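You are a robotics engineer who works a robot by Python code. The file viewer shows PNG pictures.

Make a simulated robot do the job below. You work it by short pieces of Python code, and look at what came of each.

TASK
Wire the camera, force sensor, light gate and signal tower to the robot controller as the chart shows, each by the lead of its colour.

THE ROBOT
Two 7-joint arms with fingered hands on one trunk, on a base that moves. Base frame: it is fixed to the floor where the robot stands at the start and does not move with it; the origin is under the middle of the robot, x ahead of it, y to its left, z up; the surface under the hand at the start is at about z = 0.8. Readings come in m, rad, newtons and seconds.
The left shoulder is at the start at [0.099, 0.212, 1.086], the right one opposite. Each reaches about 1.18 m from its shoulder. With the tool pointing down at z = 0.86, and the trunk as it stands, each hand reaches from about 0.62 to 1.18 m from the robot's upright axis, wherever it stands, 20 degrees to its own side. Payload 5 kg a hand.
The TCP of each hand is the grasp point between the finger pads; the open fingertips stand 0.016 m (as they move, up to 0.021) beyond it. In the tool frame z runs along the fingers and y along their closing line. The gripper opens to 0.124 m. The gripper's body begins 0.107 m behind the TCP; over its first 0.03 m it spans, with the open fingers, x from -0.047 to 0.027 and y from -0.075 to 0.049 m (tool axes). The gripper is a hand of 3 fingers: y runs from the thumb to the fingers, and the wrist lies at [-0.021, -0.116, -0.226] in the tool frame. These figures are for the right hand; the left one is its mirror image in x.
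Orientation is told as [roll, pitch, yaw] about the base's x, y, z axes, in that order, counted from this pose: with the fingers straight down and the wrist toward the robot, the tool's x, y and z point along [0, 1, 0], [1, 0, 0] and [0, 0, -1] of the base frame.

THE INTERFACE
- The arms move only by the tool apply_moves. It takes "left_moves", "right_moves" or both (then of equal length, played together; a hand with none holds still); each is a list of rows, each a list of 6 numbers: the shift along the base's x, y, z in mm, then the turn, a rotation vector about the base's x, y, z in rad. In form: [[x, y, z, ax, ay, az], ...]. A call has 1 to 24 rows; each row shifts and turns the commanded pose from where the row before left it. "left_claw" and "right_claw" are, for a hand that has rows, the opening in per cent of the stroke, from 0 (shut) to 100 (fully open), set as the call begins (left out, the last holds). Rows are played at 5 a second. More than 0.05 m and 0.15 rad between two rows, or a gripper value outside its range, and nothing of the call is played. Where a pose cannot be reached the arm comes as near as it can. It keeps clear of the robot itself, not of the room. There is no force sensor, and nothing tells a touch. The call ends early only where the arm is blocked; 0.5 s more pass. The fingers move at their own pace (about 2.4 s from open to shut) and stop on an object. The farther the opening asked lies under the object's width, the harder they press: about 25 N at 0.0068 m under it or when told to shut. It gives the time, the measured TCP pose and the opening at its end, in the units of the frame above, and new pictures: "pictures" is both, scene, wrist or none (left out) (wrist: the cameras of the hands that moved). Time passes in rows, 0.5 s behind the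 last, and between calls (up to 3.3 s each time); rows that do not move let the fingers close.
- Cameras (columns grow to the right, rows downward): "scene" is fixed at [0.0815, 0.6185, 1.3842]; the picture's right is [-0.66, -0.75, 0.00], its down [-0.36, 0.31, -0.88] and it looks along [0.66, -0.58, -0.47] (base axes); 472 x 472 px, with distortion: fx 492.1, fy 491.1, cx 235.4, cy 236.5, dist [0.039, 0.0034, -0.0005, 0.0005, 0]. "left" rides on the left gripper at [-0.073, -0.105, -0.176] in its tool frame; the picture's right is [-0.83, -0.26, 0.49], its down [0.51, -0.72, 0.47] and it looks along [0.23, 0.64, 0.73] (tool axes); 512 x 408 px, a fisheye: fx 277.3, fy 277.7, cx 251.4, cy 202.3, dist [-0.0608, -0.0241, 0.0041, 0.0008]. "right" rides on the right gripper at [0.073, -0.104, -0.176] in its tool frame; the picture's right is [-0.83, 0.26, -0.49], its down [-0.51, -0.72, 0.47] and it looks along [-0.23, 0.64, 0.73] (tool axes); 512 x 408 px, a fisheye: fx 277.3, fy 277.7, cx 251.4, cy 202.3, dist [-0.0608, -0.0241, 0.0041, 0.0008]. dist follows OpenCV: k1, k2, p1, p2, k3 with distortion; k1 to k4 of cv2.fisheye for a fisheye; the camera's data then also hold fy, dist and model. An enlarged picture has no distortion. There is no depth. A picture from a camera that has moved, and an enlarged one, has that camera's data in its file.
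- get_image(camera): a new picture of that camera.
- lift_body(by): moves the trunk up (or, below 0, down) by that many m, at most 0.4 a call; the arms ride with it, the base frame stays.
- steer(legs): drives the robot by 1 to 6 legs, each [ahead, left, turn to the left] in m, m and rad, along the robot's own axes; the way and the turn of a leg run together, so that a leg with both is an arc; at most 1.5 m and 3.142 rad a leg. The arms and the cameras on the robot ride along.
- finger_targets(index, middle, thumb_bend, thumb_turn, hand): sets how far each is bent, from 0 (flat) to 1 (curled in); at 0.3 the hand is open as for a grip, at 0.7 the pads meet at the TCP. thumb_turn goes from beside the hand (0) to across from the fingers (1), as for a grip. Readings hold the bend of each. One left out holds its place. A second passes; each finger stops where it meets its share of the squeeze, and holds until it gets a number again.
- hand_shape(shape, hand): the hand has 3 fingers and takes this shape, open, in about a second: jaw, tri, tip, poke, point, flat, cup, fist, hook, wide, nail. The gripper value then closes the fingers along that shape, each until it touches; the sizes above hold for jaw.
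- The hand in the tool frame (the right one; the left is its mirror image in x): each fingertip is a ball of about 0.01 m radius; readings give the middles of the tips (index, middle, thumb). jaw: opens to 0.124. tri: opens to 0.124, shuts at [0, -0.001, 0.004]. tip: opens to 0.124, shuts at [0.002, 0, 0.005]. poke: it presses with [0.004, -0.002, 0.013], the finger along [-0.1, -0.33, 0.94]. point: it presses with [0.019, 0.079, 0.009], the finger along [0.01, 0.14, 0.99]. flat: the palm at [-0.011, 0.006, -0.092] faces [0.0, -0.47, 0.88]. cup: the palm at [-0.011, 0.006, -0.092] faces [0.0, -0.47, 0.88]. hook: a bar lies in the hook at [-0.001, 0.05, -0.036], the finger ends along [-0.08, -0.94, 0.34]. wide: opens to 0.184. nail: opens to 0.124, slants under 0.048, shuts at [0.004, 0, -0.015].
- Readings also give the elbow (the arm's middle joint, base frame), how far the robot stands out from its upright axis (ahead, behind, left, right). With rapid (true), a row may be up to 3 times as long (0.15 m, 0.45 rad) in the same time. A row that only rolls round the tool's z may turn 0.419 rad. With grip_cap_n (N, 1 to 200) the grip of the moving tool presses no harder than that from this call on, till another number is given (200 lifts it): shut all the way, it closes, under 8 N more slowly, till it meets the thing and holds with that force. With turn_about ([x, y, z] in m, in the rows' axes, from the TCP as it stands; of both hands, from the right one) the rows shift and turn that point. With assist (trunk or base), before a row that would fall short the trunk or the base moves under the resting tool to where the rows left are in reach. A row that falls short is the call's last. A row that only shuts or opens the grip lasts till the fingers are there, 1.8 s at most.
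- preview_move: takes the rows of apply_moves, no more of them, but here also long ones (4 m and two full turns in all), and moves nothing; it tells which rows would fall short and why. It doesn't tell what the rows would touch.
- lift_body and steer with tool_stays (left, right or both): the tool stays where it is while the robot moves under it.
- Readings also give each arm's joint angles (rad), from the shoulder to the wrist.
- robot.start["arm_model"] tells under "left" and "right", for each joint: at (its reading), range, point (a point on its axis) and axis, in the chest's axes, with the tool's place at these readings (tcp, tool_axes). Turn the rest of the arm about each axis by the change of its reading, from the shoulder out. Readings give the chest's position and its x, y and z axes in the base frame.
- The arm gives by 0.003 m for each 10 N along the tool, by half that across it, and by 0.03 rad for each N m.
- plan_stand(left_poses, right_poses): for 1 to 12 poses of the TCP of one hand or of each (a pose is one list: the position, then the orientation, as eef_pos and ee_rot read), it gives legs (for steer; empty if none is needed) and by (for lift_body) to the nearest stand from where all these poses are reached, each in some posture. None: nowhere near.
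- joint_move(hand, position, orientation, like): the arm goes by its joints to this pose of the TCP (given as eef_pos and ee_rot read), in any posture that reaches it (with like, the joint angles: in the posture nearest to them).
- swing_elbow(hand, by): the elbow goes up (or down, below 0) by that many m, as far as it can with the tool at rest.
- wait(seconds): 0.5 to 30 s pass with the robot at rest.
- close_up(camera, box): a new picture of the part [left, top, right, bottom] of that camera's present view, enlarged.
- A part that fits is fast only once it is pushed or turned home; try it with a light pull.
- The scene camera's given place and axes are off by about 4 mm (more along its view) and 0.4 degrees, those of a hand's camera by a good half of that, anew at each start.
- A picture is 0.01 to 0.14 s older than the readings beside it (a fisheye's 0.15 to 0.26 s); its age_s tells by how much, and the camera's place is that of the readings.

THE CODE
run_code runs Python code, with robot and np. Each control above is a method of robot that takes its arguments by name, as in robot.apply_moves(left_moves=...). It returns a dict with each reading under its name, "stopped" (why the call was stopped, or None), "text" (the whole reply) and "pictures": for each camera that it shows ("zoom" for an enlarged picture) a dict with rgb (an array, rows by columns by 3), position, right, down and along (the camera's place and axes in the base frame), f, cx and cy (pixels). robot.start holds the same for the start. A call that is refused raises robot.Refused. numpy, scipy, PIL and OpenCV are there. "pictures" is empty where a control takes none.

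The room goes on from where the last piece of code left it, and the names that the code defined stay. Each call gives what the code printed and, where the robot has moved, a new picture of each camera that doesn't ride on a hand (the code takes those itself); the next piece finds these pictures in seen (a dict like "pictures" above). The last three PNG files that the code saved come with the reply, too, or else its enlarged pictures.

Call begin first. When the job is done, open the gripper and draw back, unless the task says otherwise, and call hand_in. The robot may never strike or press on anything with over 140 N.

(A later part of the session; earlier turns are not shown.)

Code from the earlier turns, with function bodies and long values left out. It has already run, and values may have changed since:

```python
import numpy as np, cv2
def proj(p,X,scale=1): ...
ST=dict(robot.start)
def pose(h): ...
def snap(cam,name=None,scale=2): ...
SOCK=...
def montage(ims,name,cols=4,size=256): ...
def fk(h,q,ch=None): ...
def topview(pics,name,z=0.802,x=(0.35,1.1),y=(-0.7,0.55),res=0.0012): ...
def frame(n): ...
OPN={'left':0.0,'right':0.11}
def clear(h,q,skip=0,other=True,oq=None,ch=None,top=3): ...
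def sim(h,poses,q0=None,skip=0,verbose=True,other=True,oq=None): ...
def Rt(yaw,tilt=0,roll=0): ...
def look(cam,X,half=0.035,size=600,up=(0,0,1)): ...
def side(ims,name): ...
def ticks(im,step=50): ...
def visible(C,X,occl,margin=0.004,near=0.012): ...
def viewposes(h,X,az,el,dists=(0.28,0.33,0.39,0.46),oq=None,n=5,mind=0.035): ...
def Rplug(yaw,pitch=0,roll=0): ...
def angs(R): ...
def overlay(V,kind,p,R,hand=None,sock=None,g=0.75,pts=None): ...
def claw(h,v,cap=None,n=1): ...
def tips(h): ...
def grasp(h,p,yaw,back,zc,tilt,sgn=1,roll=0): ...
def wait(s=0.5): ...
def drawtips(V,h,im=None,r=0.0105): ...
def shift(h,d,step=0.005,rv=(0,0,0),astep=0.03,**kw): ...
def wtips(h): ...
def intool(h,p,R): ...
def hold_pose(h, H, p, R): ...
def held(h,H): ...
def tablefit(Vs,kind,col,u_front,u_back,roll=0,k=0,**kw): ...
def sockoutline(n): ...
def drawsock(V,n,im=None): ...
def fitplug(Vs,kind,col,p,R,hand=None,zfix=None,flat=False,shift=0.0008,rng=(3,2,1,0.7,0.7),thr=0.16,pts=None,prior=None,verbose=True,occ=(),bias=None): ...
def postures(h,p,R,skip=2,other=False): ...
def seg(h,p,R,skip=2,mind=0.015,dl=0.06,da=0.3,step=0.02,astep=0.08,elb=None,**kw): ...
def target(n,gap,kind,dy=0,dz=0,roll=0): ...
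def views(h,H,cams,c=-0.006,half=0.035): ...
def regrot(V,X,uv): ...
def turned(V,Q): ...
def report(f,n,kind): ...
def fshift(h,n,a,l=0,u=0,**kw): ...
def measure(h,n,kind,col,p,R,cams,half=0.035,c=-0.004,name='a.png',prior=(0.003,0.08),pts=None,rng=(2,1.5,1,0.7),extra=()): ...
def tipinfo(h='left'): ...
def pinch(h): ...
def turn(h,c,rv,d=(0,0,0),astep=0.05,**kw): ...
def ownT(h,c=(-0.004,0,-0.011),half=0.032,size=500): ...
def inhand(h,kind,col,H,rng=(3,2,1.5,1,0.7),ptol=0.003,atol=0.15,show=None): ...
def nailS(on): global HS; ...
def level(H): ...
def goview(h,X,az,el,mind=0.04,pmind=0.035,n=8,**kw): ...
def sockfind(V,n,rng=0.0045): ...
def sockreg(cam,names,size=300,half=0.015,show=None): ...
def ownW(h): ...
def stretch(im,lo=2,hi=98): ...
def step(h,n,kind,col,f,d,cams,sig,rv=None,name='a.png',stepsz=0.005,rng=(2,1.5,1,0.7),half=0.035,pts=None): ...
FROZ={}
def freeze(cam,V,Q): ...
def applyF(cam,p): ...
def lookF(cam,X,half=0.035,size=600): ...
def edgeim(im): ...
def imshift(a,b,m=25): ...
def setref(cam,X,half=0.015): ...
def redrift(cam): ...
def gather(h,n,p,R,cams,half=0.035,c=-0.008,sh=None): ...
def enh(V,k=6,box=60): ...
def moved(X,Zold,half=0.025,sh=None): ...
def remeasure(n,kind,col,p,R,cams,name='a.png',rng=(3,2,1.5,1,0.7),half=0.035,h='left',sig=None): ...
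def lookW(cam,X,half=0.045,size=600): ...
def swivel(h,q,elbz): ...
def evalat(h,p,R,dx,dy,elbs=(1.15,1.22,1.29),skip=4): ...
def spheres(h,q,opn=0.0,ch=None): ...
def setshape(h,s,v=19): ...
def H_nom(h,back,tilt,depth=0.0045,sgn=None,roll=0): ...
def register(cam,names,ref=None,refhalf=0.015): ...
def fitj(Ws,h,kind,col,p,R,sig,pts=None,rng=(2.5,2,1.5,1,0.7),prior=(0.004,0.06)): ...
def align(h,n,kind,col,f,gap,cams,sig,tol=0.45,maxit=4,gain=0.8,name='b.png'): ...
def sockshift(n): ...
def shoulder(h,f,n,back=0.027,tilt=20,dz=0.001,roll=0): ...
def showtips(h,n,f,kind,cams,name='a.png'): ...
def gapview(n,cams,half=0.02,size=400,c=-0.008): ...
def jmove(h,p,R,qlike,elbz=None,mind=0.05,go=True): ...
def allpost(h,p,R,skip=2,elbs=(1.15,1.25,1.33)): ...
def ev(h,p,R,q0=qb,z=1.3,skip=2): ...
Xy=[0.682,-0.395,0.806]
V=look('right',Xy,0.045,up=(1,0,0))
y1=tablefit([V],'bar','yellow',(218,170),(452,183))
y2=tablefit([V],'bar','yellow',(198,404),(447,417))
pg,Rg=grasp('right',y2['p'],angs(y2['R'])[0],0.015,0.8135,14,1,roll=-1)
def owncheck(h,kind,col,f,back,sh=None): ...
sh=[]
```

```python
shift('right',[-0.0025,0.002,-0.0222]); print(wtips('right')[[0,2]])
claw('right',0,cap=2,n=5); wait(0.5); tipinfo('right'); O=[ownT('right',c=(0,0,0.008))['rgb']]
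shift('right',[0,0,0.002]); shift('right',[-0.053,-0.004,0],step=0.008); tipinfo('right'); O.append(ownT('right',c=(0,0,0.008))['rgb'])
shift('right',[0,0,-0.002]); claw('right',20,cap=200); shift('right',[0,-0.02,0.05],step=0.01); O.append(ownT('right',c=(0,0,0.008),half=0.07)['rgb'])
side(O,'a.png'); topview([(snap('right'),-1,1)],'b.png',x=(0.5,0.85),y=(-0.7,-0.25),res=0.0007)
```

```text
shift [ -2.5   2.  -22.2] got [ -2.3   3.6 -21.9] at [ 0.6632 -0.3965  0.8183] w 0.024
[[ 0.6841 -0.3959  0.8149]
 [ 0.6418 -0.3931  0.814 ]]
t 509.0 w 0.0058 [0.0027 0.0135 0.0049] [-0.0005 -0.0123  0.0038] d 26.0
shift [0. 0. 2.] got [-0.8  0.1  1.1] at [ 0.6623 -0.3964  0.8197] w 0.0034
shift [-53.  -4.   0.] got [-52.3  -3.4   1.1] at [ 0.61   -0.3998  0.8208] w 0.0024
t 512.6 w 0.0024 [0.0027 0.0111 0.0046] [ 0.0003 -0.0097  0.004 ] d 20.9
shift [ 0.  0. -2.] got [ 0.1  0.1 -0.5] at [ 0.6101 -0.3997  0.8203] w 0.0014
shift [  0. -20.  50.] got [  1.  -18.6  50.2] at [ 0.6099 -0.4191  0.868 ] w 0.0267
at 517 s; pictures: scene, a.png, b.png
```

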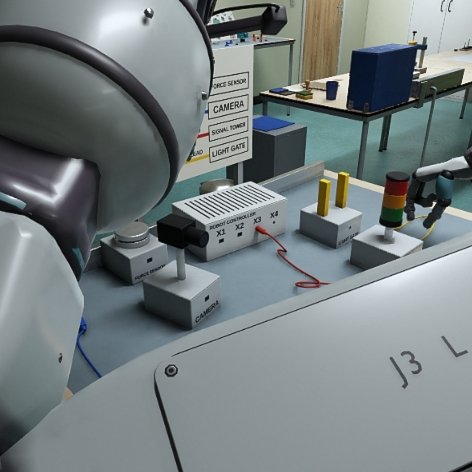

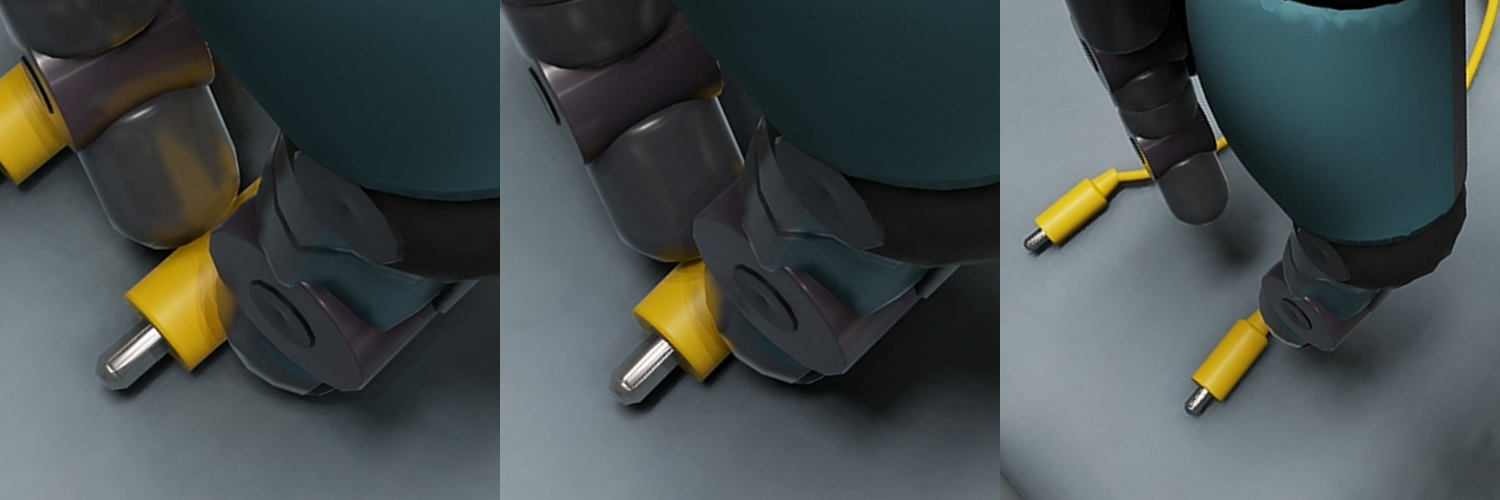

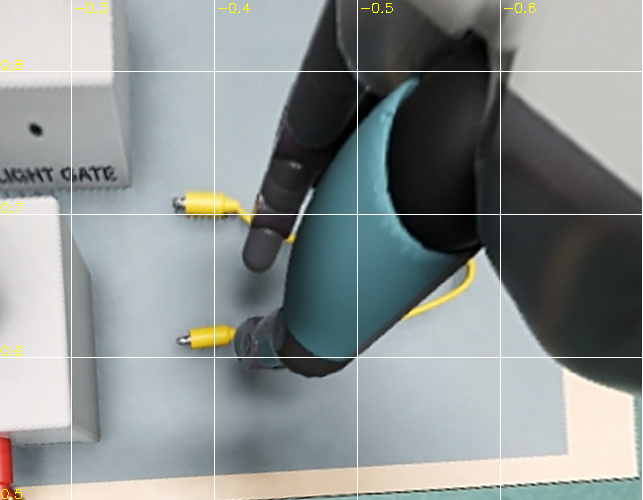

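```python
seg('right',[0.69,-0.43,0.87],Rt(-5,13),skip=0,dl=0.1)
setshape('right','nail',19)
V=look('right',y1['p'],0.04,up=(1,0,0)); y1=fitplug([V],'bar','yellow',y1['p'],y1['R'],zfix=0.8063,flat=True,rng=(4,3,2,1,0.7),shift=0.0001)
pg,Rg=grasp('right',y1['p'],angs(y1['R'])[0],0.017,0.811,13,1)
seg('right',pg+[0,0,0.02],Rg,skip=4,dl=0.06,elb=1.22); wait()
sh=[]; err=owncheck('right','bar','yellow',y1,0.017,sh); side(sh,'a.png')
```

```text
right [ 0.6892 -0.4317  0.8698] [13.3  0.2 -5.2] w 0.0267 q [1.019, 1.29, -0.916, 1.827, -2.117, 0.74, -2.356] elb [0.1708, -0.6626, 1.1774] t 518.9
  clear [(0.054, 'table', 'hand0'), (0.075, 'tower', 'hand13')]
fit [ 0.7035 -0.3812  0.8063] [86.8  0.   0. ] n [128] med 0.04 offs [[-0.0, -0.0]] bias [0.05]
right [ 0.7029 -0.3986  0.8146] [13.3 -1.1 -8.3] w 0.0241 q [1.426, 1.239, -1.518, 1.789, -2.37, 0.6, -1.974] elb [0.2224, -0.6539, 1.2059] t 526.1
  clear [(0.024, 'tower', 'hand13'), (0.041, 'table', 'hand5')]
own: plug at [ 0.7035 -0.3812  0.8073] [86.8 -0.1  0. ] pinch should move [0.6 0.6 0. ] tips z [0.8296 0.8311]
at 527 s; pictures: scene, a.png
```

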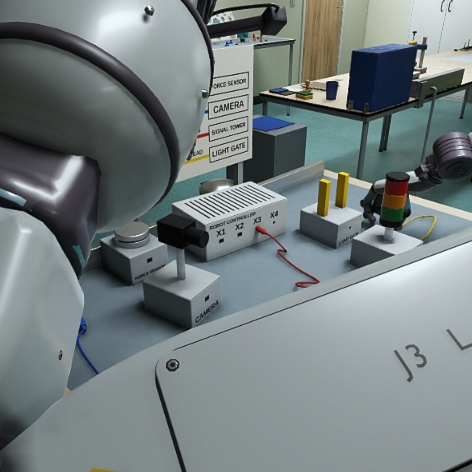

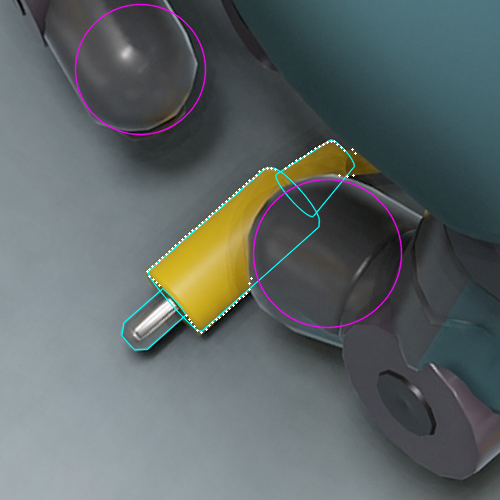

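```python
def inhand(h,kind,col,H,rng=(3,2,1.5,1,0.7),ptol=0.003,atol=0.15,show=None,c=None):
    nail=ST[h+'_shape']=='nail'
    V=ownT(h,c=c or ((-0.004,0,-0.011) if nail else (-0.002,0,0.008))); t=tips(h); m=(t[0]+t[2])/2
    p,R=H; p=p.copy()
    f=fitplug([V],kind,col,p,R,shift=0.00005,rng=rng,prior=([ptol,0.0006,ptol],atol),verbose=False)
    p,R=f['p'],f['R']; print('inhand',(p*1000).round(1),'tilt %.1f yaw %.1f'%(np.degrees(np.arctan2(R[2,0],abs(R[0,0]))),np.degrees(np.arcsin(R[1,0]))),'pinch in plug',(R.T@(m-p)*1000).round(1),'ax',R[:,1].round(2))
    if show is not None: show.append(f['ims'][0])
    return p,R
shift('right',[0.0005,0.0005,-0.0208]); print(wtips('right')[[0,2]])
claw('right',0,cap=5,n=6); wait(0.5); tipinfo('right'); OPN['right']=0
sh=[]; H=inhand('right','bar','yellow',H_nom('right',0.017,13,sgn=1),show=sh)
shift('right',[0,0,0.010],step=0.008); tipinfo('right'); H=level(inhand('right','bar','yellow',H,show=sh)); side(sh,'a.png')
W=lambda p,y,pi=0,ro=0: hold_pose('right',H,p,Rplug(y,pi,ro))
ws=[W([0.74,-0.42,0.88],87),W([0.745,-0.45,0.89],45,-10),W([0.725,-0.44,0.895],0,-18),W([0.718,-0.34,0.888],0,-18),W([0.718,-0.25,0.888],0,-18),W([0.725,-0.19,0.885],0,-15),W([0.76,-0.16,0.87],0,-5),W([0.80,-0.165,0.86],-4,0,8),hold_pose('right',H,*target('X4',0.015,'bar',dz=0.003,roll=12))]
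print(ws[-1][1][:,1])
_=sim('right',ws)
```

```text
shift [  0.5   0.5 -20.8] got [  0.4  -0.7 -19.8] at [ 0.703  -0.3997  0.7943] w 0.0245
[[ 0.7243 -0.4016  0.8098]
 [ 0.6804 -0.3979  0.8109]]
t 531.0 w 0.0066 [ 0.0063  0.0112 -0.0144] [ 0.0028 -0.0171 -0.0165] d 28.6
inhand [19.6 -2.8 -6. ] tilt 16.1 yaw -5.8 pinch in plug [-17.    1.9   4.9] ax [-0.09 -0.99 -0.04]
shift [ 0.  0. 10.] got [0.3 1.  9.3] at [ 0.7034 -0.3985  0.8033] w 0.0062
t 532.4 w 0.0062 [ 0.0063  0.0112 -0.0144] [ 0.0031 -0.0168 -0.0173] d 28.3
inhand [20.  -2.8 -5.8] tilt 24.9 yaw 0.7 pinch in plug [-18.1  -0.2   2.7] ax [ 0.01 -1.    0.  ]
[-0.0558 -0.9766 -0.2079]
[ 0.7422 -0.4358  0.8663] err 0.000 path (0.024, 'table', 'hand0') end [(0.072, 'table', 'hand0'), (0.086, 'lg', 'hand0'), (0.091, 'lgp', 'hand0')] q [ 1.55  1.25 -1.56  1.58 -1.53  0.45 -2.73] elb [ 0.23 -0.65  1.23]
[ 0.7346 -0.4647  0.8792] err 0.000 path (0.073, 'table', 'hand0') end [(0.077, 'tower', 'hand13'), (0.084, 'table', 'hand0'), (0.088, 'lg', 'hand3')] q [ 1.56  1.24 -1.54  1.82 -2.48  1.02 -1.37] elb [ 0.23 -0.65  1.23]
[ 0.7059 -0.443   0.8868] err 0.000 path (0.04, 'tower', 'fore7') end [(0.04, 'tower', 'fore7'), (0.058, 'lg', 'hand3'), (0.07, 'lgp', 'hand7')] q [ 1.58  1.02 -1.49  1.77 -2.34  1.75 -0.78] elb [ 0.32 -0.6   1.2 ]
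[ 0.6989 -0.343   0.8798] err 0.000 path (0.001, 'tower', 'hand11') end [(0.001, 'tower', 'hand11'), (0.021, 'lg', 'hand1'), (0.039, 'st', 'hand3')] q [ 1.57  0.88 -1.49  1.81 -2.33  1.87 -0.64] elb [ 0.36 -0.56  1.18]
[ 0.6989 -0.253   0.8798] err 0.000 path (0.002, 'tower', 'hand11') end [(0.015, 'tower', 'hand9'), (0.018, 'lg', 'hand0'), (0.043, 'st', 'hand2')] q [ 1.57  0.73 -1.49  1.8  -2.31  1.97 -0.54] elb [ 0.41 -0.51  1.16]
[ 0.7064 -0.193   0.8758] err 0.000 path (0.016, 'lg', 'hand0') end [(0.02, 'lg', 'hand2'), (0.026, 'tower', 'fore4'), (0.043, 'st', 'hand5')] q [ 1.59  0.63 -1.53  1.77 -2.31  1.98 -0.43] elb [ 0.44 -0.47  1.16]
[ 0.7432 -0.163   0.8577] err 0.000 path (0.007, 'tower', 'fore4') end [(0.007, 'tower', 'fore4'), (0.037, 'lg', 'hand2'), (0.039, 'lgp', 'hand4')] q [ 1.57  0.57 -1.57  1.72 -2.46  1.91 -0.34] elb [ 0.45 -0.44  1.14]
[ 0.7843 -0.165   0.846 ] err 0.000 path (-0.006, 'tower', 'fore4') end [(-0.006, 'tower', 'fore4'), (0.021, 'lgp', 'hand4'), (0.022, 'lg', 'hand4')] q [ 1.53  0.57 -1.51  1.64 -2.48  1.77 -0.27] elb [ 0.44 -0.44  1.13]
[ 0.819  -0.1727  0.8335] err 0.000 path (-0.013, 'tower', 'fore4') end [(-0.013, 'tower', 'fore4'), (0.003, 'red3', 'hand3'), (0.005, 'lgp', 'hand8')] q [ 1.53  0.57 -1.49  1.55 -2.46  1.65 -0.32] elb [ 0.44 -0.44  1.13]
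at 532 s; pictures: scene, a.png
```

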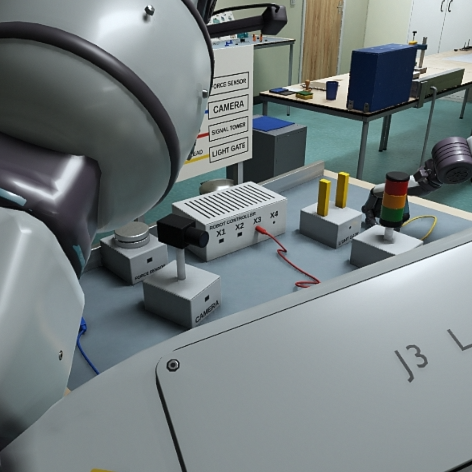

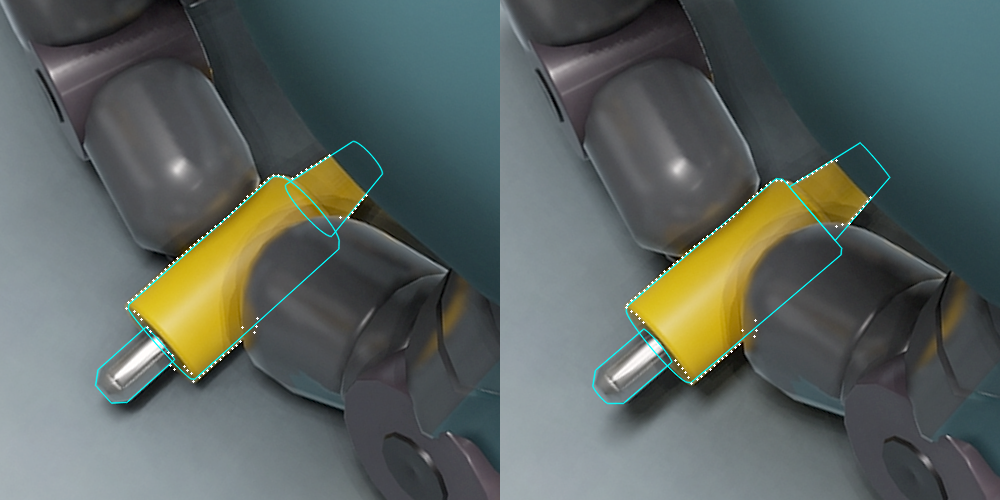

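```python
def inhand(h,kind,col,H,rng=(3,2,1.5,1,0.7),ptol=0.003,atol=(0.1,0.15,0.03),show=None,c=None):
    nail=ST[h+'_shape']=='nail'
    V=ownT(h,c=c or ((-0.004,0,-0.011) if nail else (-0.002,0,0.008))); t=tips(h); m=(t[0]+t[2])/2
    p,R=H; p=p.copy()
    f=fitplug([V],kind,col,p,R,shift=0.00005,rng=rng,prior=([ptol,0.0006,ptol],atol),verbose=False)
    p,R=f['p'],f['R']; print('inhand',(p*1000).round(1),'tilt %.1f yaw %.1f'%(np.degrees(np.arctan2(R[2,0],abs(R[0,0]))),np.degrees(np.arcsin(R[1,0]))),'pinch in plug',(R.T@(m-p)*1000).round(1),'ax',R[:,1].round(2))
    if show is not None: show.append(f['ims'][0])
    return p,R
Hn=H_nom('right',0.017,14,sgn=1); H=level(inhand('right','bar','yellow',(Hn[0]+[0,-0.0015,0],Hn[1]),atol=(0.1,0.15,0.01)))
G_=lambda c,yaw,tl,ro=0: grasp('right',c,yaw,0,c[2],tl,1,ro)
ws=[G_([0.74,-0.44,0.88],87,12),G_([0.735,-0.465,0.89],45,5),G_([0.70,-0.45,0.895],0,-5),G_([0.697,-0.34,0.893],0,-5),G_([0.697,-0.25,0.893],0,-5),G_([0.70,-0.18,0.89],0,-3),G_([0.75,-0.155,0.875],0,5),G_([0.79,-0.16,0.865],-4,12,-5),hold_pose('right',H,*target('X4',0.015,'bar',dz=0.003,roll=12))]
q=np.array(ST['right_joint angles'])
for w in ws:
    q,res=sim('right',[w],q0=q,verbose=False); q=swivel('right',q,min(1.33,fk('right',q)[2][3][2]+0.06)); print(w[0],'%.3f'%res[0][0],res[0][1],q.round(2),fk('right',q)[2][3].round(2),clear('right',q))
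```

```text
inhand [19.8 -3.8 -7.7] tilt 14.7 yaw -5.1 pinch in plug [-16.7   0.6   4.1] ax [-0.08 -1.   -0.04]
[ 0.7408 -0.4411  0.8636] 0.000 (0.023, 'table', 'hand0') [ 1.95  1.21 -2.06  1.7  -2.16  0.49 -2.04] [ 0.25 -0.65  1.28] [(0.069, 'table', 'hand0'), (0.072, 'tower', 'hand13'), (0.085, 'lg', 'hand3')]
[ 0.7334 -0.4677  0.8738] 0.000 (0.054, 'tower', 'hand13') [ 2.16  1.05 -2.31  1.79 -2.38  1.08 -1.12] [ 0.31 -0.61  1.33] [(0.069, 'tower', 'fore7'), (0.079, 'table', 'hand0'), (0.083, 'lg', 'hand3')]
[ 0.6942 -0.4508  0.8796] 0.000 (0.043, 'tower', 'fore7') [ 2.11  0.84 -2.24  1.63 -1.88  1.6  -0.68] [ 0.4  -0.55  1.33] [(0.056, 'tower', 'fore7'), (0.061, 'lg', 'hand3'), (0.063, 'lgp', 'hand13')]
[ 0.6912 -0.3408  0.8776] 0.000 (0.019, 'lg', 'hand3') [ 2.09  0.69 -2.21  1.66 -1.79  1.65 -0.52] [ 0.44 -0.49  1.33] [(0.019, 'lg', 'hand3'), (0.031, 'tower', 'hand11'), (0.034, 'lgp', 'hand7')]
[ 0.6912 -0.2508  0.8776] 0.000 (0.019, 'lg', 'hand0') [ 2.07  0.54 -2.19  1.65 -1.71  1.68 -0.42] [ 0.48 -0.43  1.33] [(0.019, 'lg', 'hand0'), (0.032, 'tower', 'hand9'), (0.036, 'st', 'hand2')]
[ 0.6947 -0.1808  0.8744] 0.000 (0.018, 'lg', 'hand0') [ 2.07  0.42 -2.19  1.61 -1.66  1.67 -0.32] [ 0.5  -0.38  1.33] [(0.031, 'lg', 'hand2'), (0.04, 'st', 'hand2'), (0.051, 'tower', 'hand9')]
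[ 0.747  -0.1558  0.8588] 0.000 (0.032, 'lg', 'hand2') [ 2.07  0.32 -2.25  1.51 -1.7   1.57 -0.26] [ 0.52 -0.34  1.33] [(0.041, 'lgp', 'hand4'), (0.045, 'lg', 'hand2'), (0.061, 'red3', 'hand3')]
[ 0.789  -0.1594  0.8486] 0.000 (0.021, 'red3', 'hand3') [ 2.07  0.32 -2.28  1.45 -1.72  1.43 -0.19] [ 0.52 -0.34  1.33] [(0.021, 'red3', 'hand3'), (0.03, 'lgp', 'hand8'), (0.034, 'lg', 'hand4')]
[ 0.8172 -0.172   0.8348] 0.000 (0.004, 'red3', 'hand3') [ 2.07  0.36 -2.31  1.42 -1.69  1.26 -0.2 ] [ 0.51 -0.35  1.33] [(0.004, 'red3', 'hand3'), (0.006, 'lgp', 'hand8'), (0.009, 'lg', 'hand4')]
at 532 s; pictures: 999_zoom.png
```

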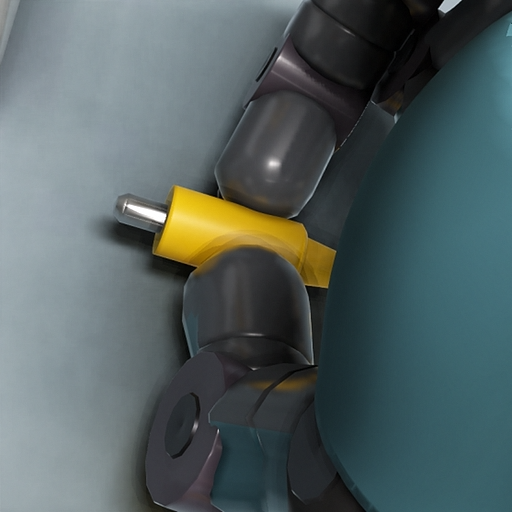

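```python
claw('right',0,cap=8); O=[]
ws[3]=G_([0.697,-0.34,0.897],0,-5); ws[4]=G_([0.697,-0.25,0.897],0,-5); ws[5]=G_([0.70,-0.18,0.893],0,-3)
for i,w in enumerate(ws[:6]):
    seg('right',*w,skip=0 if i else 4,dl=0.06,da=0.3,elb=1.33 if i else 1.28,mind=0.015)
    if i in (2,4,5): O.append(ownT('right',size=400)['rgb'])
side(O,'a.png'); snap('right','b.png',1.5)
```

```text
right [ 0.7422 -0.4419  0.8623] [12.1 -0.9 -8.3] w 0.0062 q [2.033, 1.201, -2.154, 1.702, -2.157, 0.473, -2.009] elb [0.259, -0.6468, 1.2918] t 536.6
  clear [(0.074, 'tower', 'hand13'), (0.088, 'table', 'hand5')]
right [ 0.7329 -0.4687  0.875 ] [  5.3  -2.1 -49.8] w 0.0061 q [1.974, 1.127, -2.033, 1.805, -2.424, 1.164, -1.227] elb [0.2879, -0.6317, 1.2827] t 540.6
  clear [(0.07, 'tower', 'fore7'), (0.081, 'table', 'hand0')]
right [ 0.6937 -0.4512  0.8791] [ -5.   -2.7 -94.5] w 0.0067 q [2.121, 0.827, -2.265, 1.623, -1.869, 1.587, -0.679] elb [0.3972, -0.5448, 1.3324] t 546.1
  clear [(0.057, 'tower', 'fore7'), (0.06, 'lg', 'hand3')]
right [ 0.6919 -0.3409  0.883 ] [ -4.5  -2.5 -94.8] w 0.0067 q [2.053, 0.714, -2.14, 1.672, -1.829, 1.698, -0.531] elb [0.4361, -0.5011, 1.3174] t 548.7
  clear [(0.023, 'lg', 'hand3'), (0.032, 'tower', 'hand11')]
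right [ 0.6917 -0.2495  0.8831] [ -4.8  -2.9 -94.8] w 0.0067 q [2.016, 0.571, -2.096, 1.646, -1.759, 1.749, -0.429] elb [0.4764, -0.4452, 1.3087] t 551.0
  clear [(0.023, 'lg', 'hand0'), (0.032, 'tower', 'hand9')]
right [ 0.6946 -0.1818  0.8764] [ -3.   -2.1 -94.7] w 0.0059 q [2.005, 0.464, -2.073, 1.62, -1.723, 1.754, -0.342] elb [0.5006, -0.3961, 1.299] t 552.9
  clear [(0.033, 'lg', 'hand2'), (0.041, 'st', 'hand2')]
at 554 s; pictures: scene, a.png, b.png
```

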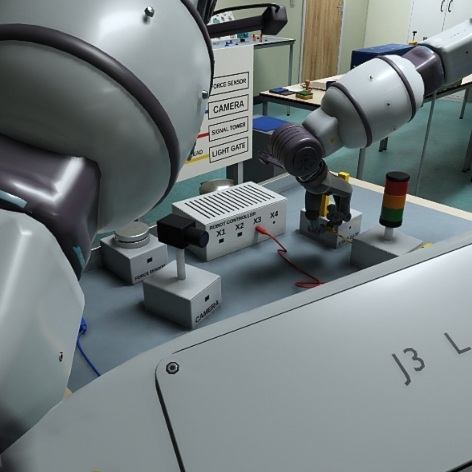

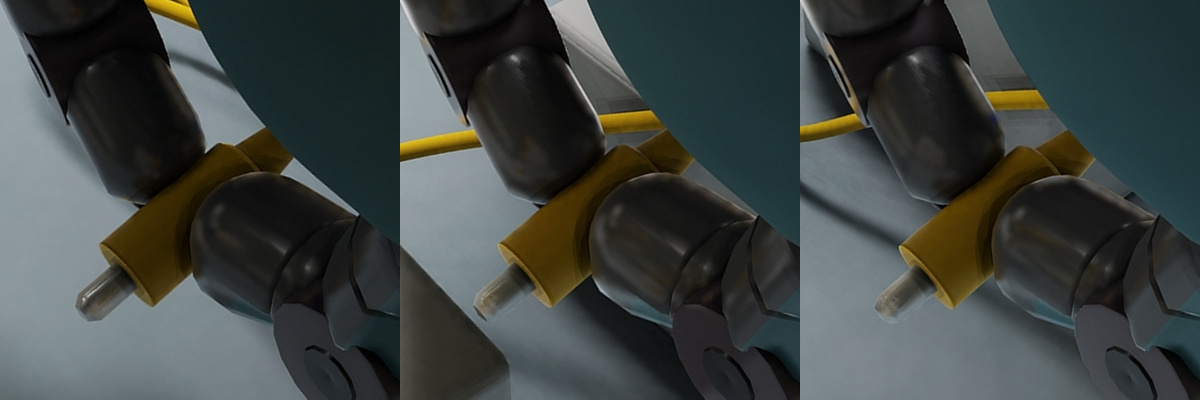

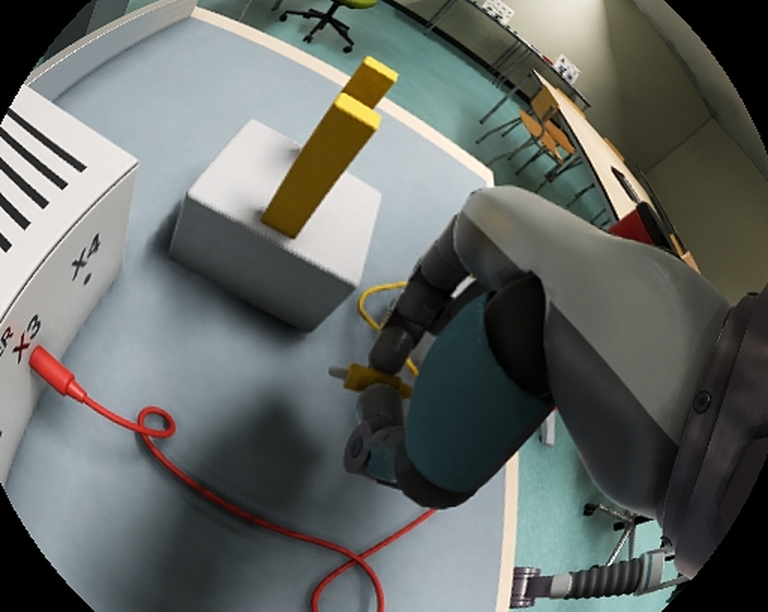

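```python
H=level(inhand('right','bar','yellow',H,atol=(0.1,0.15,0.01)))
wf=hold_pose('right',H,*target('X4',0.002,'bar',roll=12))
qx,_=sim('right',ws[6:8]+[wf],verbose=False); qx=swivel('right',qx,1.32)
occ=spheres('right',qx)[:2]; X=np.array(SOCK['X4'])+frame('X4')@[-0.004,0,0]
def udir(az,el): a=np.radians(az); e=np.radians(el); return np.array([np.cos(a)*np.cos(e),np.sin(a)*np.cos(e),np.sin(e)])
for el in (20,30,40,50): print(el,[ (az,round(1000*visible(X+0.35*udir(az,el),X,occ,near=0.025))) for az in (90,95,100,105,110)])
SC=FROZ['scene']['position']; print('scene tail',visible(SC,X+[-0.038,0.003,0],occ,near=0.02))
setshape('left','tip',3)
for az,el in [(98,30),(98,40)]:
    for c in viewposes('left',X,az,el,oq=qx,dists=(0.33,0.39,0.46),mind=0.04): print(az,el,c[3],c[4],c[1],c[5].round(2),'scene vis %.3f'%visible(SC,X+[-0.03,0,0],spheres('left',c[5])[:2],near=0.04))
```

```text
inhand [20.8 -3.8 -7.2] tilt 14.4 yaw -5.3 pinch in plug [-17.8   0.6   4.4] ax [-0.09 -1.   -0.02]
20 [(90, 2), (95, 4), (100, 3), (105, -1), (110, -5)]
30 [(90, 2), (95, 4), (100, 4), (105, 0), (110, -3)]
40 [(90, 2), (95, 3), (100, 5), (105, 5), (110, 4)]
50 [(90, 2), (95, 3), (100, 4), (105, 6), (110, 4)]
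scene tail -0.004986706249248095
98 30 0.46 (0.051, 'fsdisc', 'hand1') [0.9076 0.0781 0.9506] [ 1.38  0.41 -0.73  0.94  1.84 -1.12 -0.93] scene vis -0.008
98 30 0.46 (0.052, 'camhead', 'hand13') [0.9147 0.0631 0.978 ] [ 1.4   0.4  -0.74  0.97  1.88 -1.14 -1.24] scene vis -0.015
98 30 0.46 (0.049, 'chart', 'hand8') [0.9323 0.0764 0.9802] [ 1.22  0.4  -0.56  1.02  1.94 -0.85 -0.58] scene vis -0.006
98 30 0.46 (0.051, 'camhead', 'hand13') [0.9107 0.0467 1.0052] [ 1.41  0.41 -0.75  1.04  1.9  -1.15 -1.53] scene vis -0.017
98 30 0.46 (0.051, 'camhead', 'hand13') [0.9471 0.0829 0.9933] [ 1.34  0.43 -0.67  1.02  1.89 -0.93 -1.07] scene vis -0.006
98 40 0.39 (0.058, 'chart', 'hand0') [0.9671 0.0274 0.9742] [ 1.53  0.35 -0.96  1.05  1.38 -0.98 -1.06] scene vis -0.036
98 40 0.39 (0.045, 'chart', 'hand5') [0.9565 0.0131 0.973 ] [ 1.41  0.35 -0.79  1.01  1.59 -0.88 -0.7 ] scene vis -0.015
98 40 0.39 (0.058, 'camhead', 'fore5') [ 0.957  -0.0154  1.0068] [ 1.44  0.32 -0.78  1.    1.73 -0.91 -1.1 ] scene vis -0.019
98 40 0.39 (0.04, 'righthand13', 'hand4') [ 0.9261 -0.0194  0.9742] [ 1.49  0.28 -0.85  0.92  1.69 -1.11 -1.14] scene vis -0.035
98 40 0.39 (0.046, 'righthand13', 'hand9') [0.97   0.0321 0.9743] [ 1.59  0.35 -1.11  1.13  1.2  -1.03 -1.31] scene vis -0.037
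at 558 s; pictures: scene, 1022_zoom.png
```

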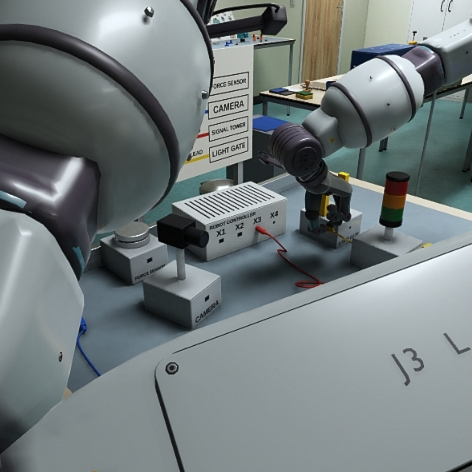

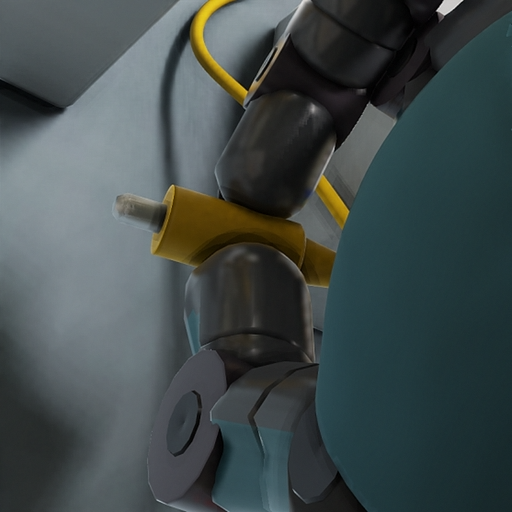

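```python
ws[8]=hold_pose('right',H,*target('X4',0.017,'bar',dz=0.003,roll=12))
for w in ws[6:8]: seg('right',*w,skip=0,dl=0.05,elb=1.33,mind=0.012)
seg('right',*ws[8],skip=0,dl=0.02,elb=1.33,mind=0.002); wait()
H=level(inhand('right','bar','yellow',H,atol=(0.1,0.15,0.01))); p,R=held('right',H)
Ws=[lookF('scene',p,0.045),look('right',p,0.045)]
montage([drawsock(V,'X4',overlay(V,'bar',p,R,g=0.7)) for V in Ws],'a.png',2,600); snap('right','b.png',1.5)
```

```text
right [ 0.747  -0.1555  0.8597] [  5.5  -2.1 -94.8] w 0.0059 q [1.97, 0.384, -2.077, 1.518, -1.827, 1.696, -0.278] elb [0.5107, -0.3638, 1.2875] t 560.1
  clear [(0.041, 'lgp', 'hand4'), (0.045, 'lg', 'hand2')]
right [ 0.7885 -0.1595  0.8464] [ 11.7   3.7 -98. ] w 0.0041 q [2.068, 0.319, -2.274, 1.454, -1.723, 1.431, -0.188] elb [0.5174, -0.3368, 1.3312] t 562.4
  clear [(0.021, 'red3', 'hand3'), (0.031, 'lgp', 'hand8')]
OFF by [1.2 0.7 3.1]
right [ 0.8153 -0.1711  0.8383] [ 13.2  12.  -99.4] w 0.0041 q [2.021, 0.405, -2.196, 1.424, -1.766, 1.34, -0.211] elb [0.506, -0.3733, 1.3057] t 564.0
  clear [(0.006, 'red3', 'hand3'), (0.007, 'lgp', 'hand8')]
inhand [20.6 -4.1 -5.8] tilt 13.4 yaw -5.6 pinch in plug [-17.5  -0.    5.7] ax [-0.09 -1.   -0.03]
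at 564 s; pictures: scene, a.png, b.png
```

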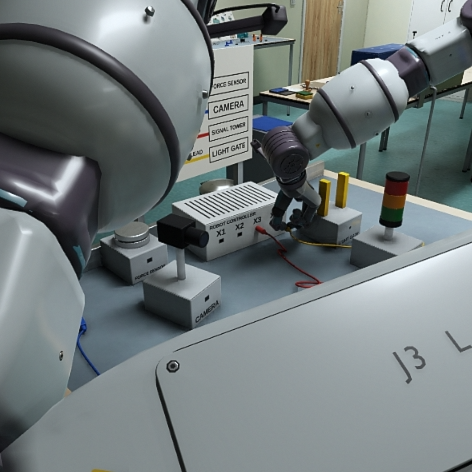

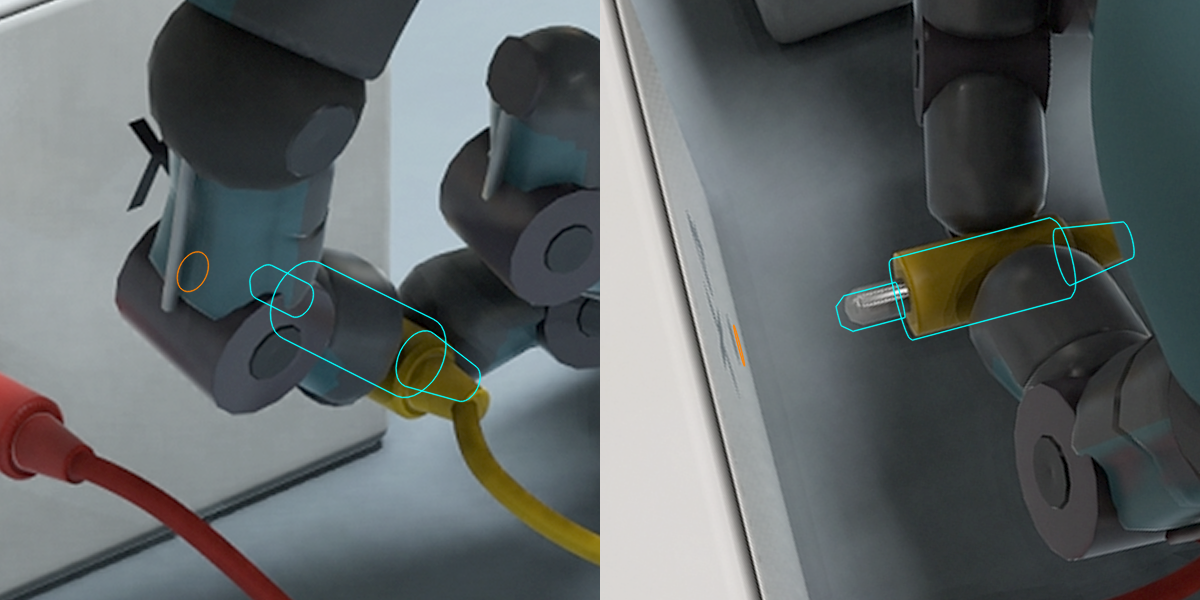

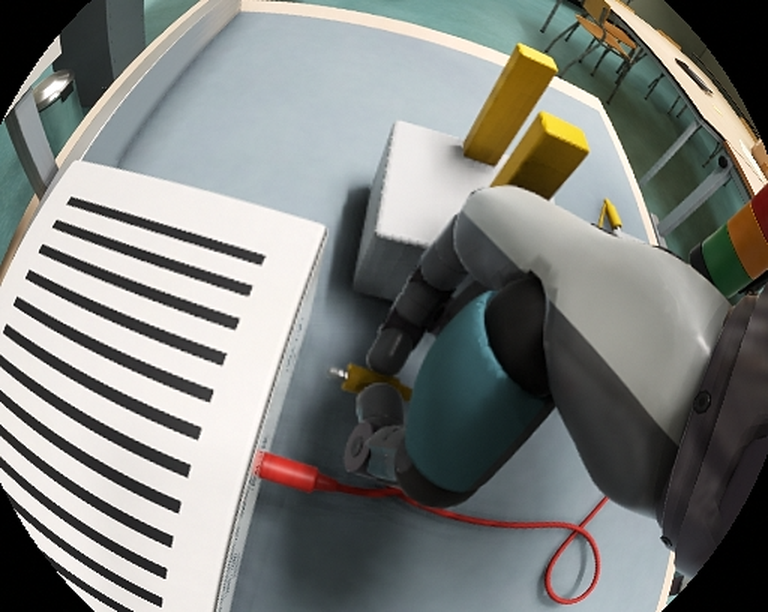

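```python
claw('right',0,cap=5)
REDP=(np.array([0.8631,-0.1213,0.8444]),Rplug(-3.9,0.8))
def lookOwn(h,X,half,size=500):
    t,Q=pose(h); c=Q.T@(np.array(X)-t)*([1,1,1] if h=='left' else [-1,1,1]); V=ownT(h,c=tuple(c),half=half,size=size)
    W=turned(V,Q); W['position']=t+Q@V['position']; W['poses']={h:(t,Q)}; return W
def regplug(V,kind,col,P):
    g=fitplug([V],kind,col,P[0],P[1],shift=0.004,prior=(1e-5,1e-4),rng=(4,3,2,1,0.7),verbose=False)
    X=P[0]-P[1][:,0]*0.012; ppm=V['f']/np.linalg.norm(X-V['position'])/1000
    return regrot(V,X,proj(V,X)+g['offs'][0]*ppm),g
V=lookOwn('right',REDP[0]-REDP[1][:,0]*0.015,0.03); Q1,g=regplug(V,'bar','red',REDP); print(g['offs'])
V2=lookOwn('right',SOCK['X4'],0.012,400); 
side([g['ims'][0][50:450,50:450],ticks(stretch(V2['rgb'])),drawsock(turned(V2,Q1),'X4',stretch(V2['rgb']))],'b.png')
print(sockfind(turned(V2,Q1),'X4',0.002))
p,R=held('right',H)
Ws=[lookF('scene',p-0.015*R[:,0],0.035),turned(ownW('right'),Q1)]
f=fitj(Ws,'right','bar','yellow',p+[0,0,-0.002],R,[0.00015,0.0003],rng=(3,2.5,2,1.5,1,0.7)); f['e'],f['a']=report(f,'X4','bar')
montage([drawsock(V,'X4',im) for V,im in zip(Ws,f['ims'])],'a.png',2,600)
```

```text
[[-0.8764  0.935 ]]
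(array([170.8861, 202.3732]), np.float64(0.3679379812655156), array([-0.482, -0.206]))
fit [ 0.8325 -0.1722  0.8477] [-2.6  4.5 11.8] n [52, 79] med 0.11 offs [[-0.1, 0.0], [-0.1, -0.3]] bias [0.1  0.14]
tip rel socket [ahead,left,up] mm [-17.22   1.5    3.98] yaw,pitch,roll [ 1.4  4.5 11.8]
at 565 s; pictures: scene, b.png, a.png
```

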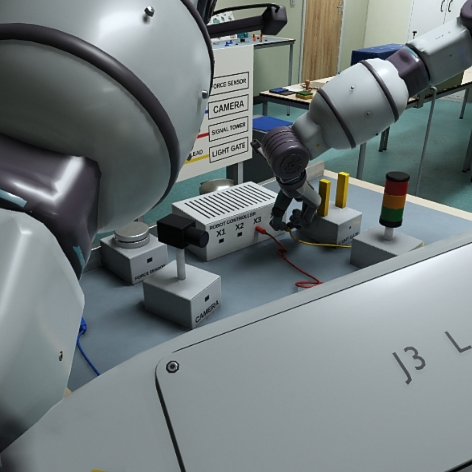

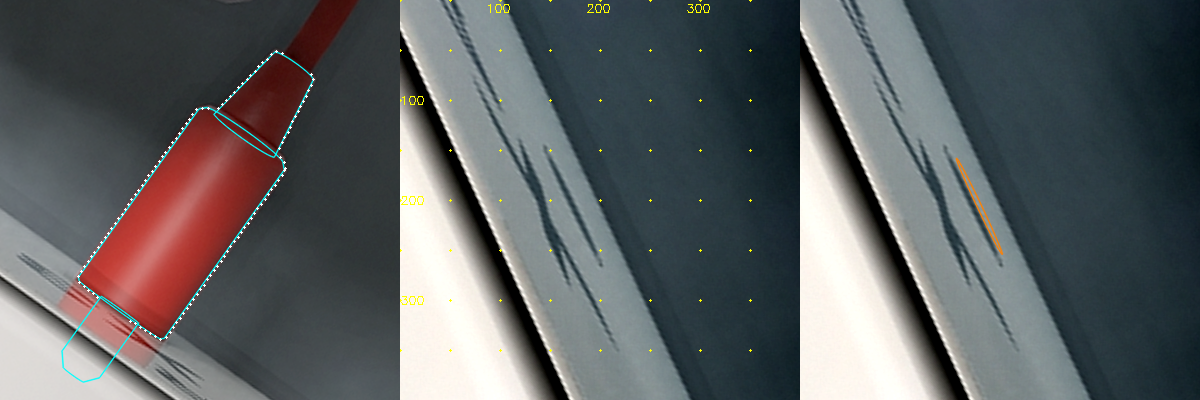

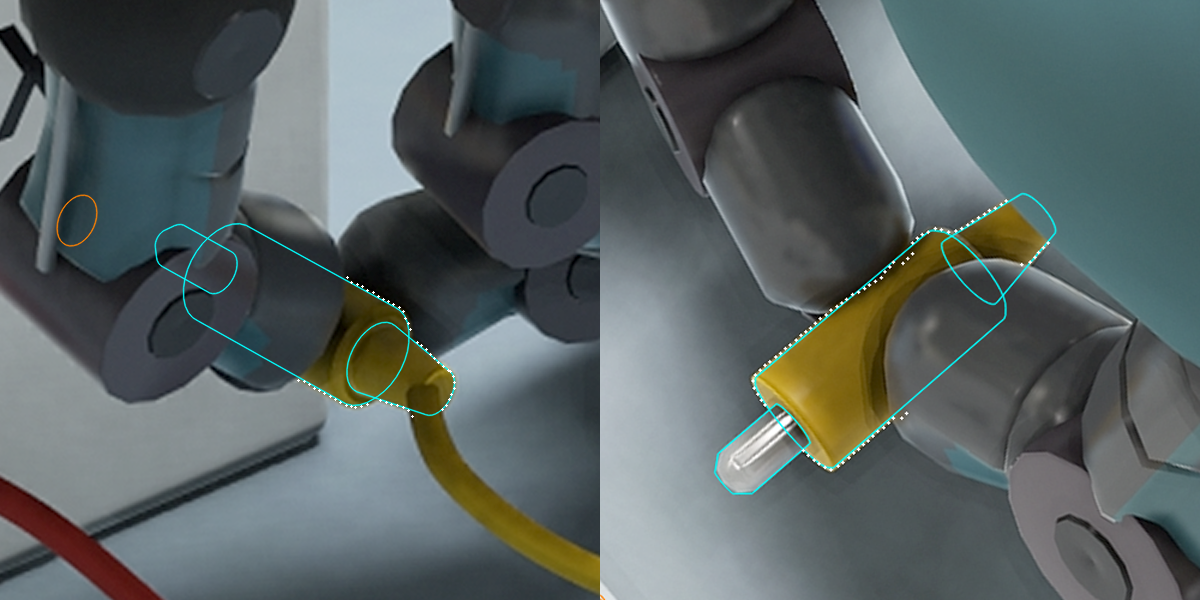

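```python
Xt=X+[-0.035,0,0]; best=[]
for az,el in [(99,30),(100,38)]:
    for c in viewposes('left',X,az,el,dists=(0.39,0.46,0.53),mind=0.045,n=10):
        for z in (1.0,1.1,1.2,1.27):
            qq=swivel('left',c[5],z); v=visible(SC,Xt,spheres('left',qq)[:2],near=0.06); cl=clear('left',qq)[0]
            if v>0.012 and cl[0]>0.04: best.append((c[3]-0.5*min(cl[0],0.07)-min(v,0.03),az,el,c[3],round(fk('left',qq)[2][3][2],2),round(v,3),cl,c[1],c[2],qq))
best.sort(key=lambda t:t[0])
for b in best[:6]: print(b[1:8],b[9].round(2))
```

```text
at 565 s; pictures: none, as the robot has not moved
```

```python
Wscene=Ws[0]
goview('left',X,99,30,dists=(0.46,0.53),mind=0.04)
sh=register('left',['X4'],np.array(SOCK['X2'])+[0,0,0.008],0.022)
def regown(h,kind,col,P):
    V=lookOwn(h,P[0]-P[1][:,0]*0.015,0.03); Q,g=regplug(V,kind,col,P); return turned(ownW(h),Q)
Ws=[lookF('left',f['p']-0.006*f['R'][:,0],0.035),regown('right','bar','red',REDP),Wscene]
f=fitj(Ws,'right','bar','yellow',f['p'],f['R'],[0.00015,0.0003,0.0005],rng=(3,2.5,2,1.5,1,0.7)); f['e'],f['a']=report(f,'X4','bar'); tipinfo('right')
montage([drawsock(V,'X4',im) for V,im in zip(Ws,f['ims'])],'a.png',3,500); side(sh,'b.png')
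```

```text
left [0.9024 0.081  1.1291] [-19.5 -24.7 -55.3] w 0.0045 q [1.503, 0.449, -0.66, 1.103, 1.737, -1.225, -0.59] elb [0.4666, 0.3981, 1.1317] t 570.5
  clear [(0.071, 'chart', 'hand9'), (0.15, 'camhead', 'hand3')]
left [0.9023 0.0798 0.9495] [-19.7 -25.  -54.9] w 0.0045 q [1.325, 0.401, -0.653, 0.986, 1.751, -1.131, -0.84] elb [0.437, 0.3796, 1.0602] t 573.4
  clear [(0.048, 'camhead', 'hand7'), (0.054, 'ctrl', 'hand0')]
view D 0.46
 reg left X4 [-0.75  4.43] score 0.82
fit [ 0.8327 -0.1718  0.8486] [-2.7  4.8 11.8] n [49, 80, 52] med 0.08 offs [[0.0, -0.1], [-0.0, 0.2], [0.3, 0.6]] bias [0.11 0.08 0.12]
tip rel socket [ahead,left,up] mm [-17.09   1.92   4.92] yaw,pitch,roll [ 1.3  4.8 11.8]
t 573.4 w 0.0041 [ 0.0063  0.0112 -0.0144] [ 0.0037 -0.0158 -0.0164] d 27.2
at 573 s; pictures: scene, a.png, b.png
```

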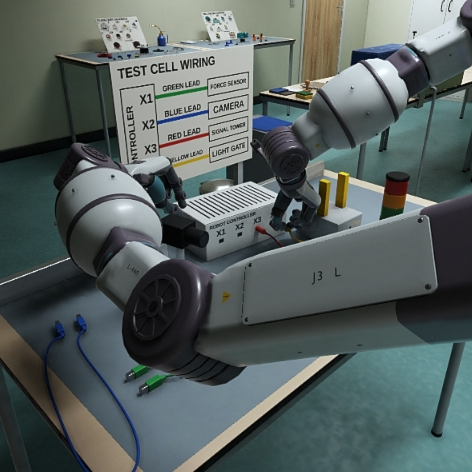

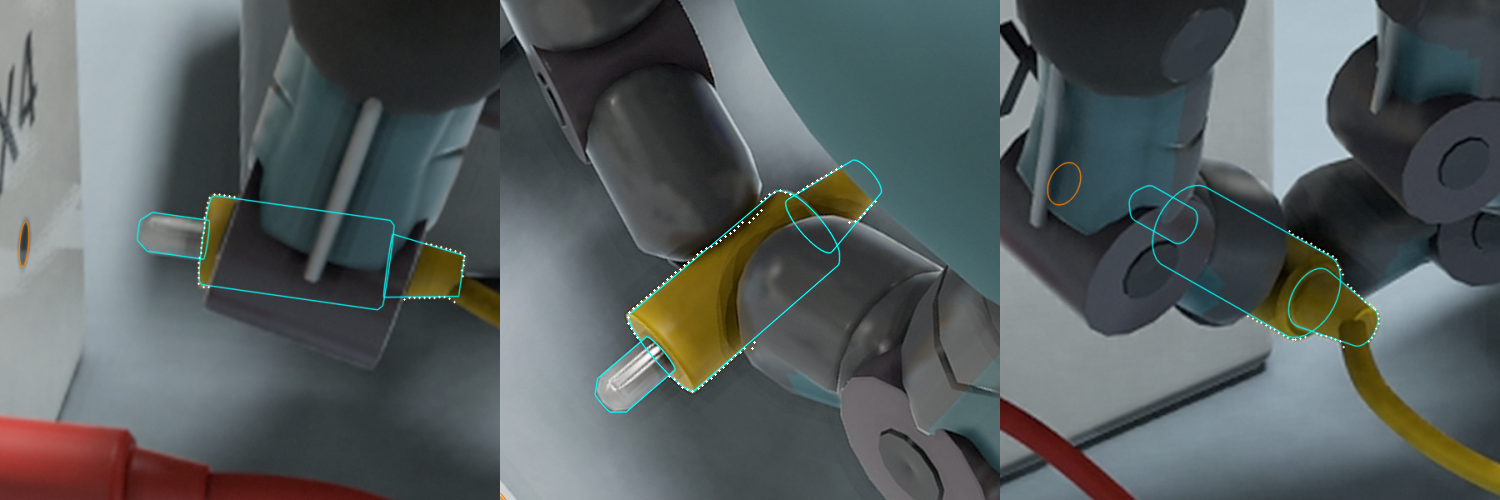

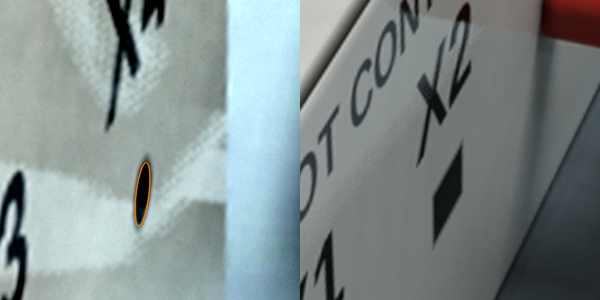

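```python
OWNREF=('bar','red',REDP)
def gather(h,n,p,R,cams,half=0.035,c=-0.008,sh=None):
    Ws=[]
    for cam in cams:
        if cam==h: Ws.append(regown(h,*OWNREF) if OWNREF else ownW(h)); continue
        redrift(cam); V=lookF(cam,p+c*R[:,0],half); V['tips']={h:tips(h)}; Ws.append(V)
    return Ws
CAMS=['left','right','scene']; SIG=[0.00015,0.0004,0.00015]
f=step('right','X4','bar','yellow',f,[13.5,-1.7,-4.4],CAMS,SIG,rv=[0,4.0,-1.0],rng=(3,2.5,2,1.5,1,0.7)); print(clear('right',ST['right_joint angles'],2))
```

```text
drift left [ 0.3  -2.88] 0.93
fit [ 0.8448 -0.1735  0.843 ] [-3.1 -0.2 11.8] n [37, 78, 53] med 0.12 offs [[0.1, 0.4], [-0.5, -0.2], [0.0, -0.3]] bias [0.11 0.13 0.11]
tip rel socket [ahead,left,up] mm [-4.85  1.02 -1.48] yaw,pitch,roll [ 0.9 -0.2 11.8]
t 575.2 w 0.0041 [ 0.0063  0.0112 -0.0144] [ 0.0037 -0.0158 -0.0164] d 27.2
[(0.004, 'red3', 'hand3'), (0.008, 'lgp', 'hand8'), (0.009, 'lg', 'hand4')]
at 575 s; pictures: scene, a.png
```

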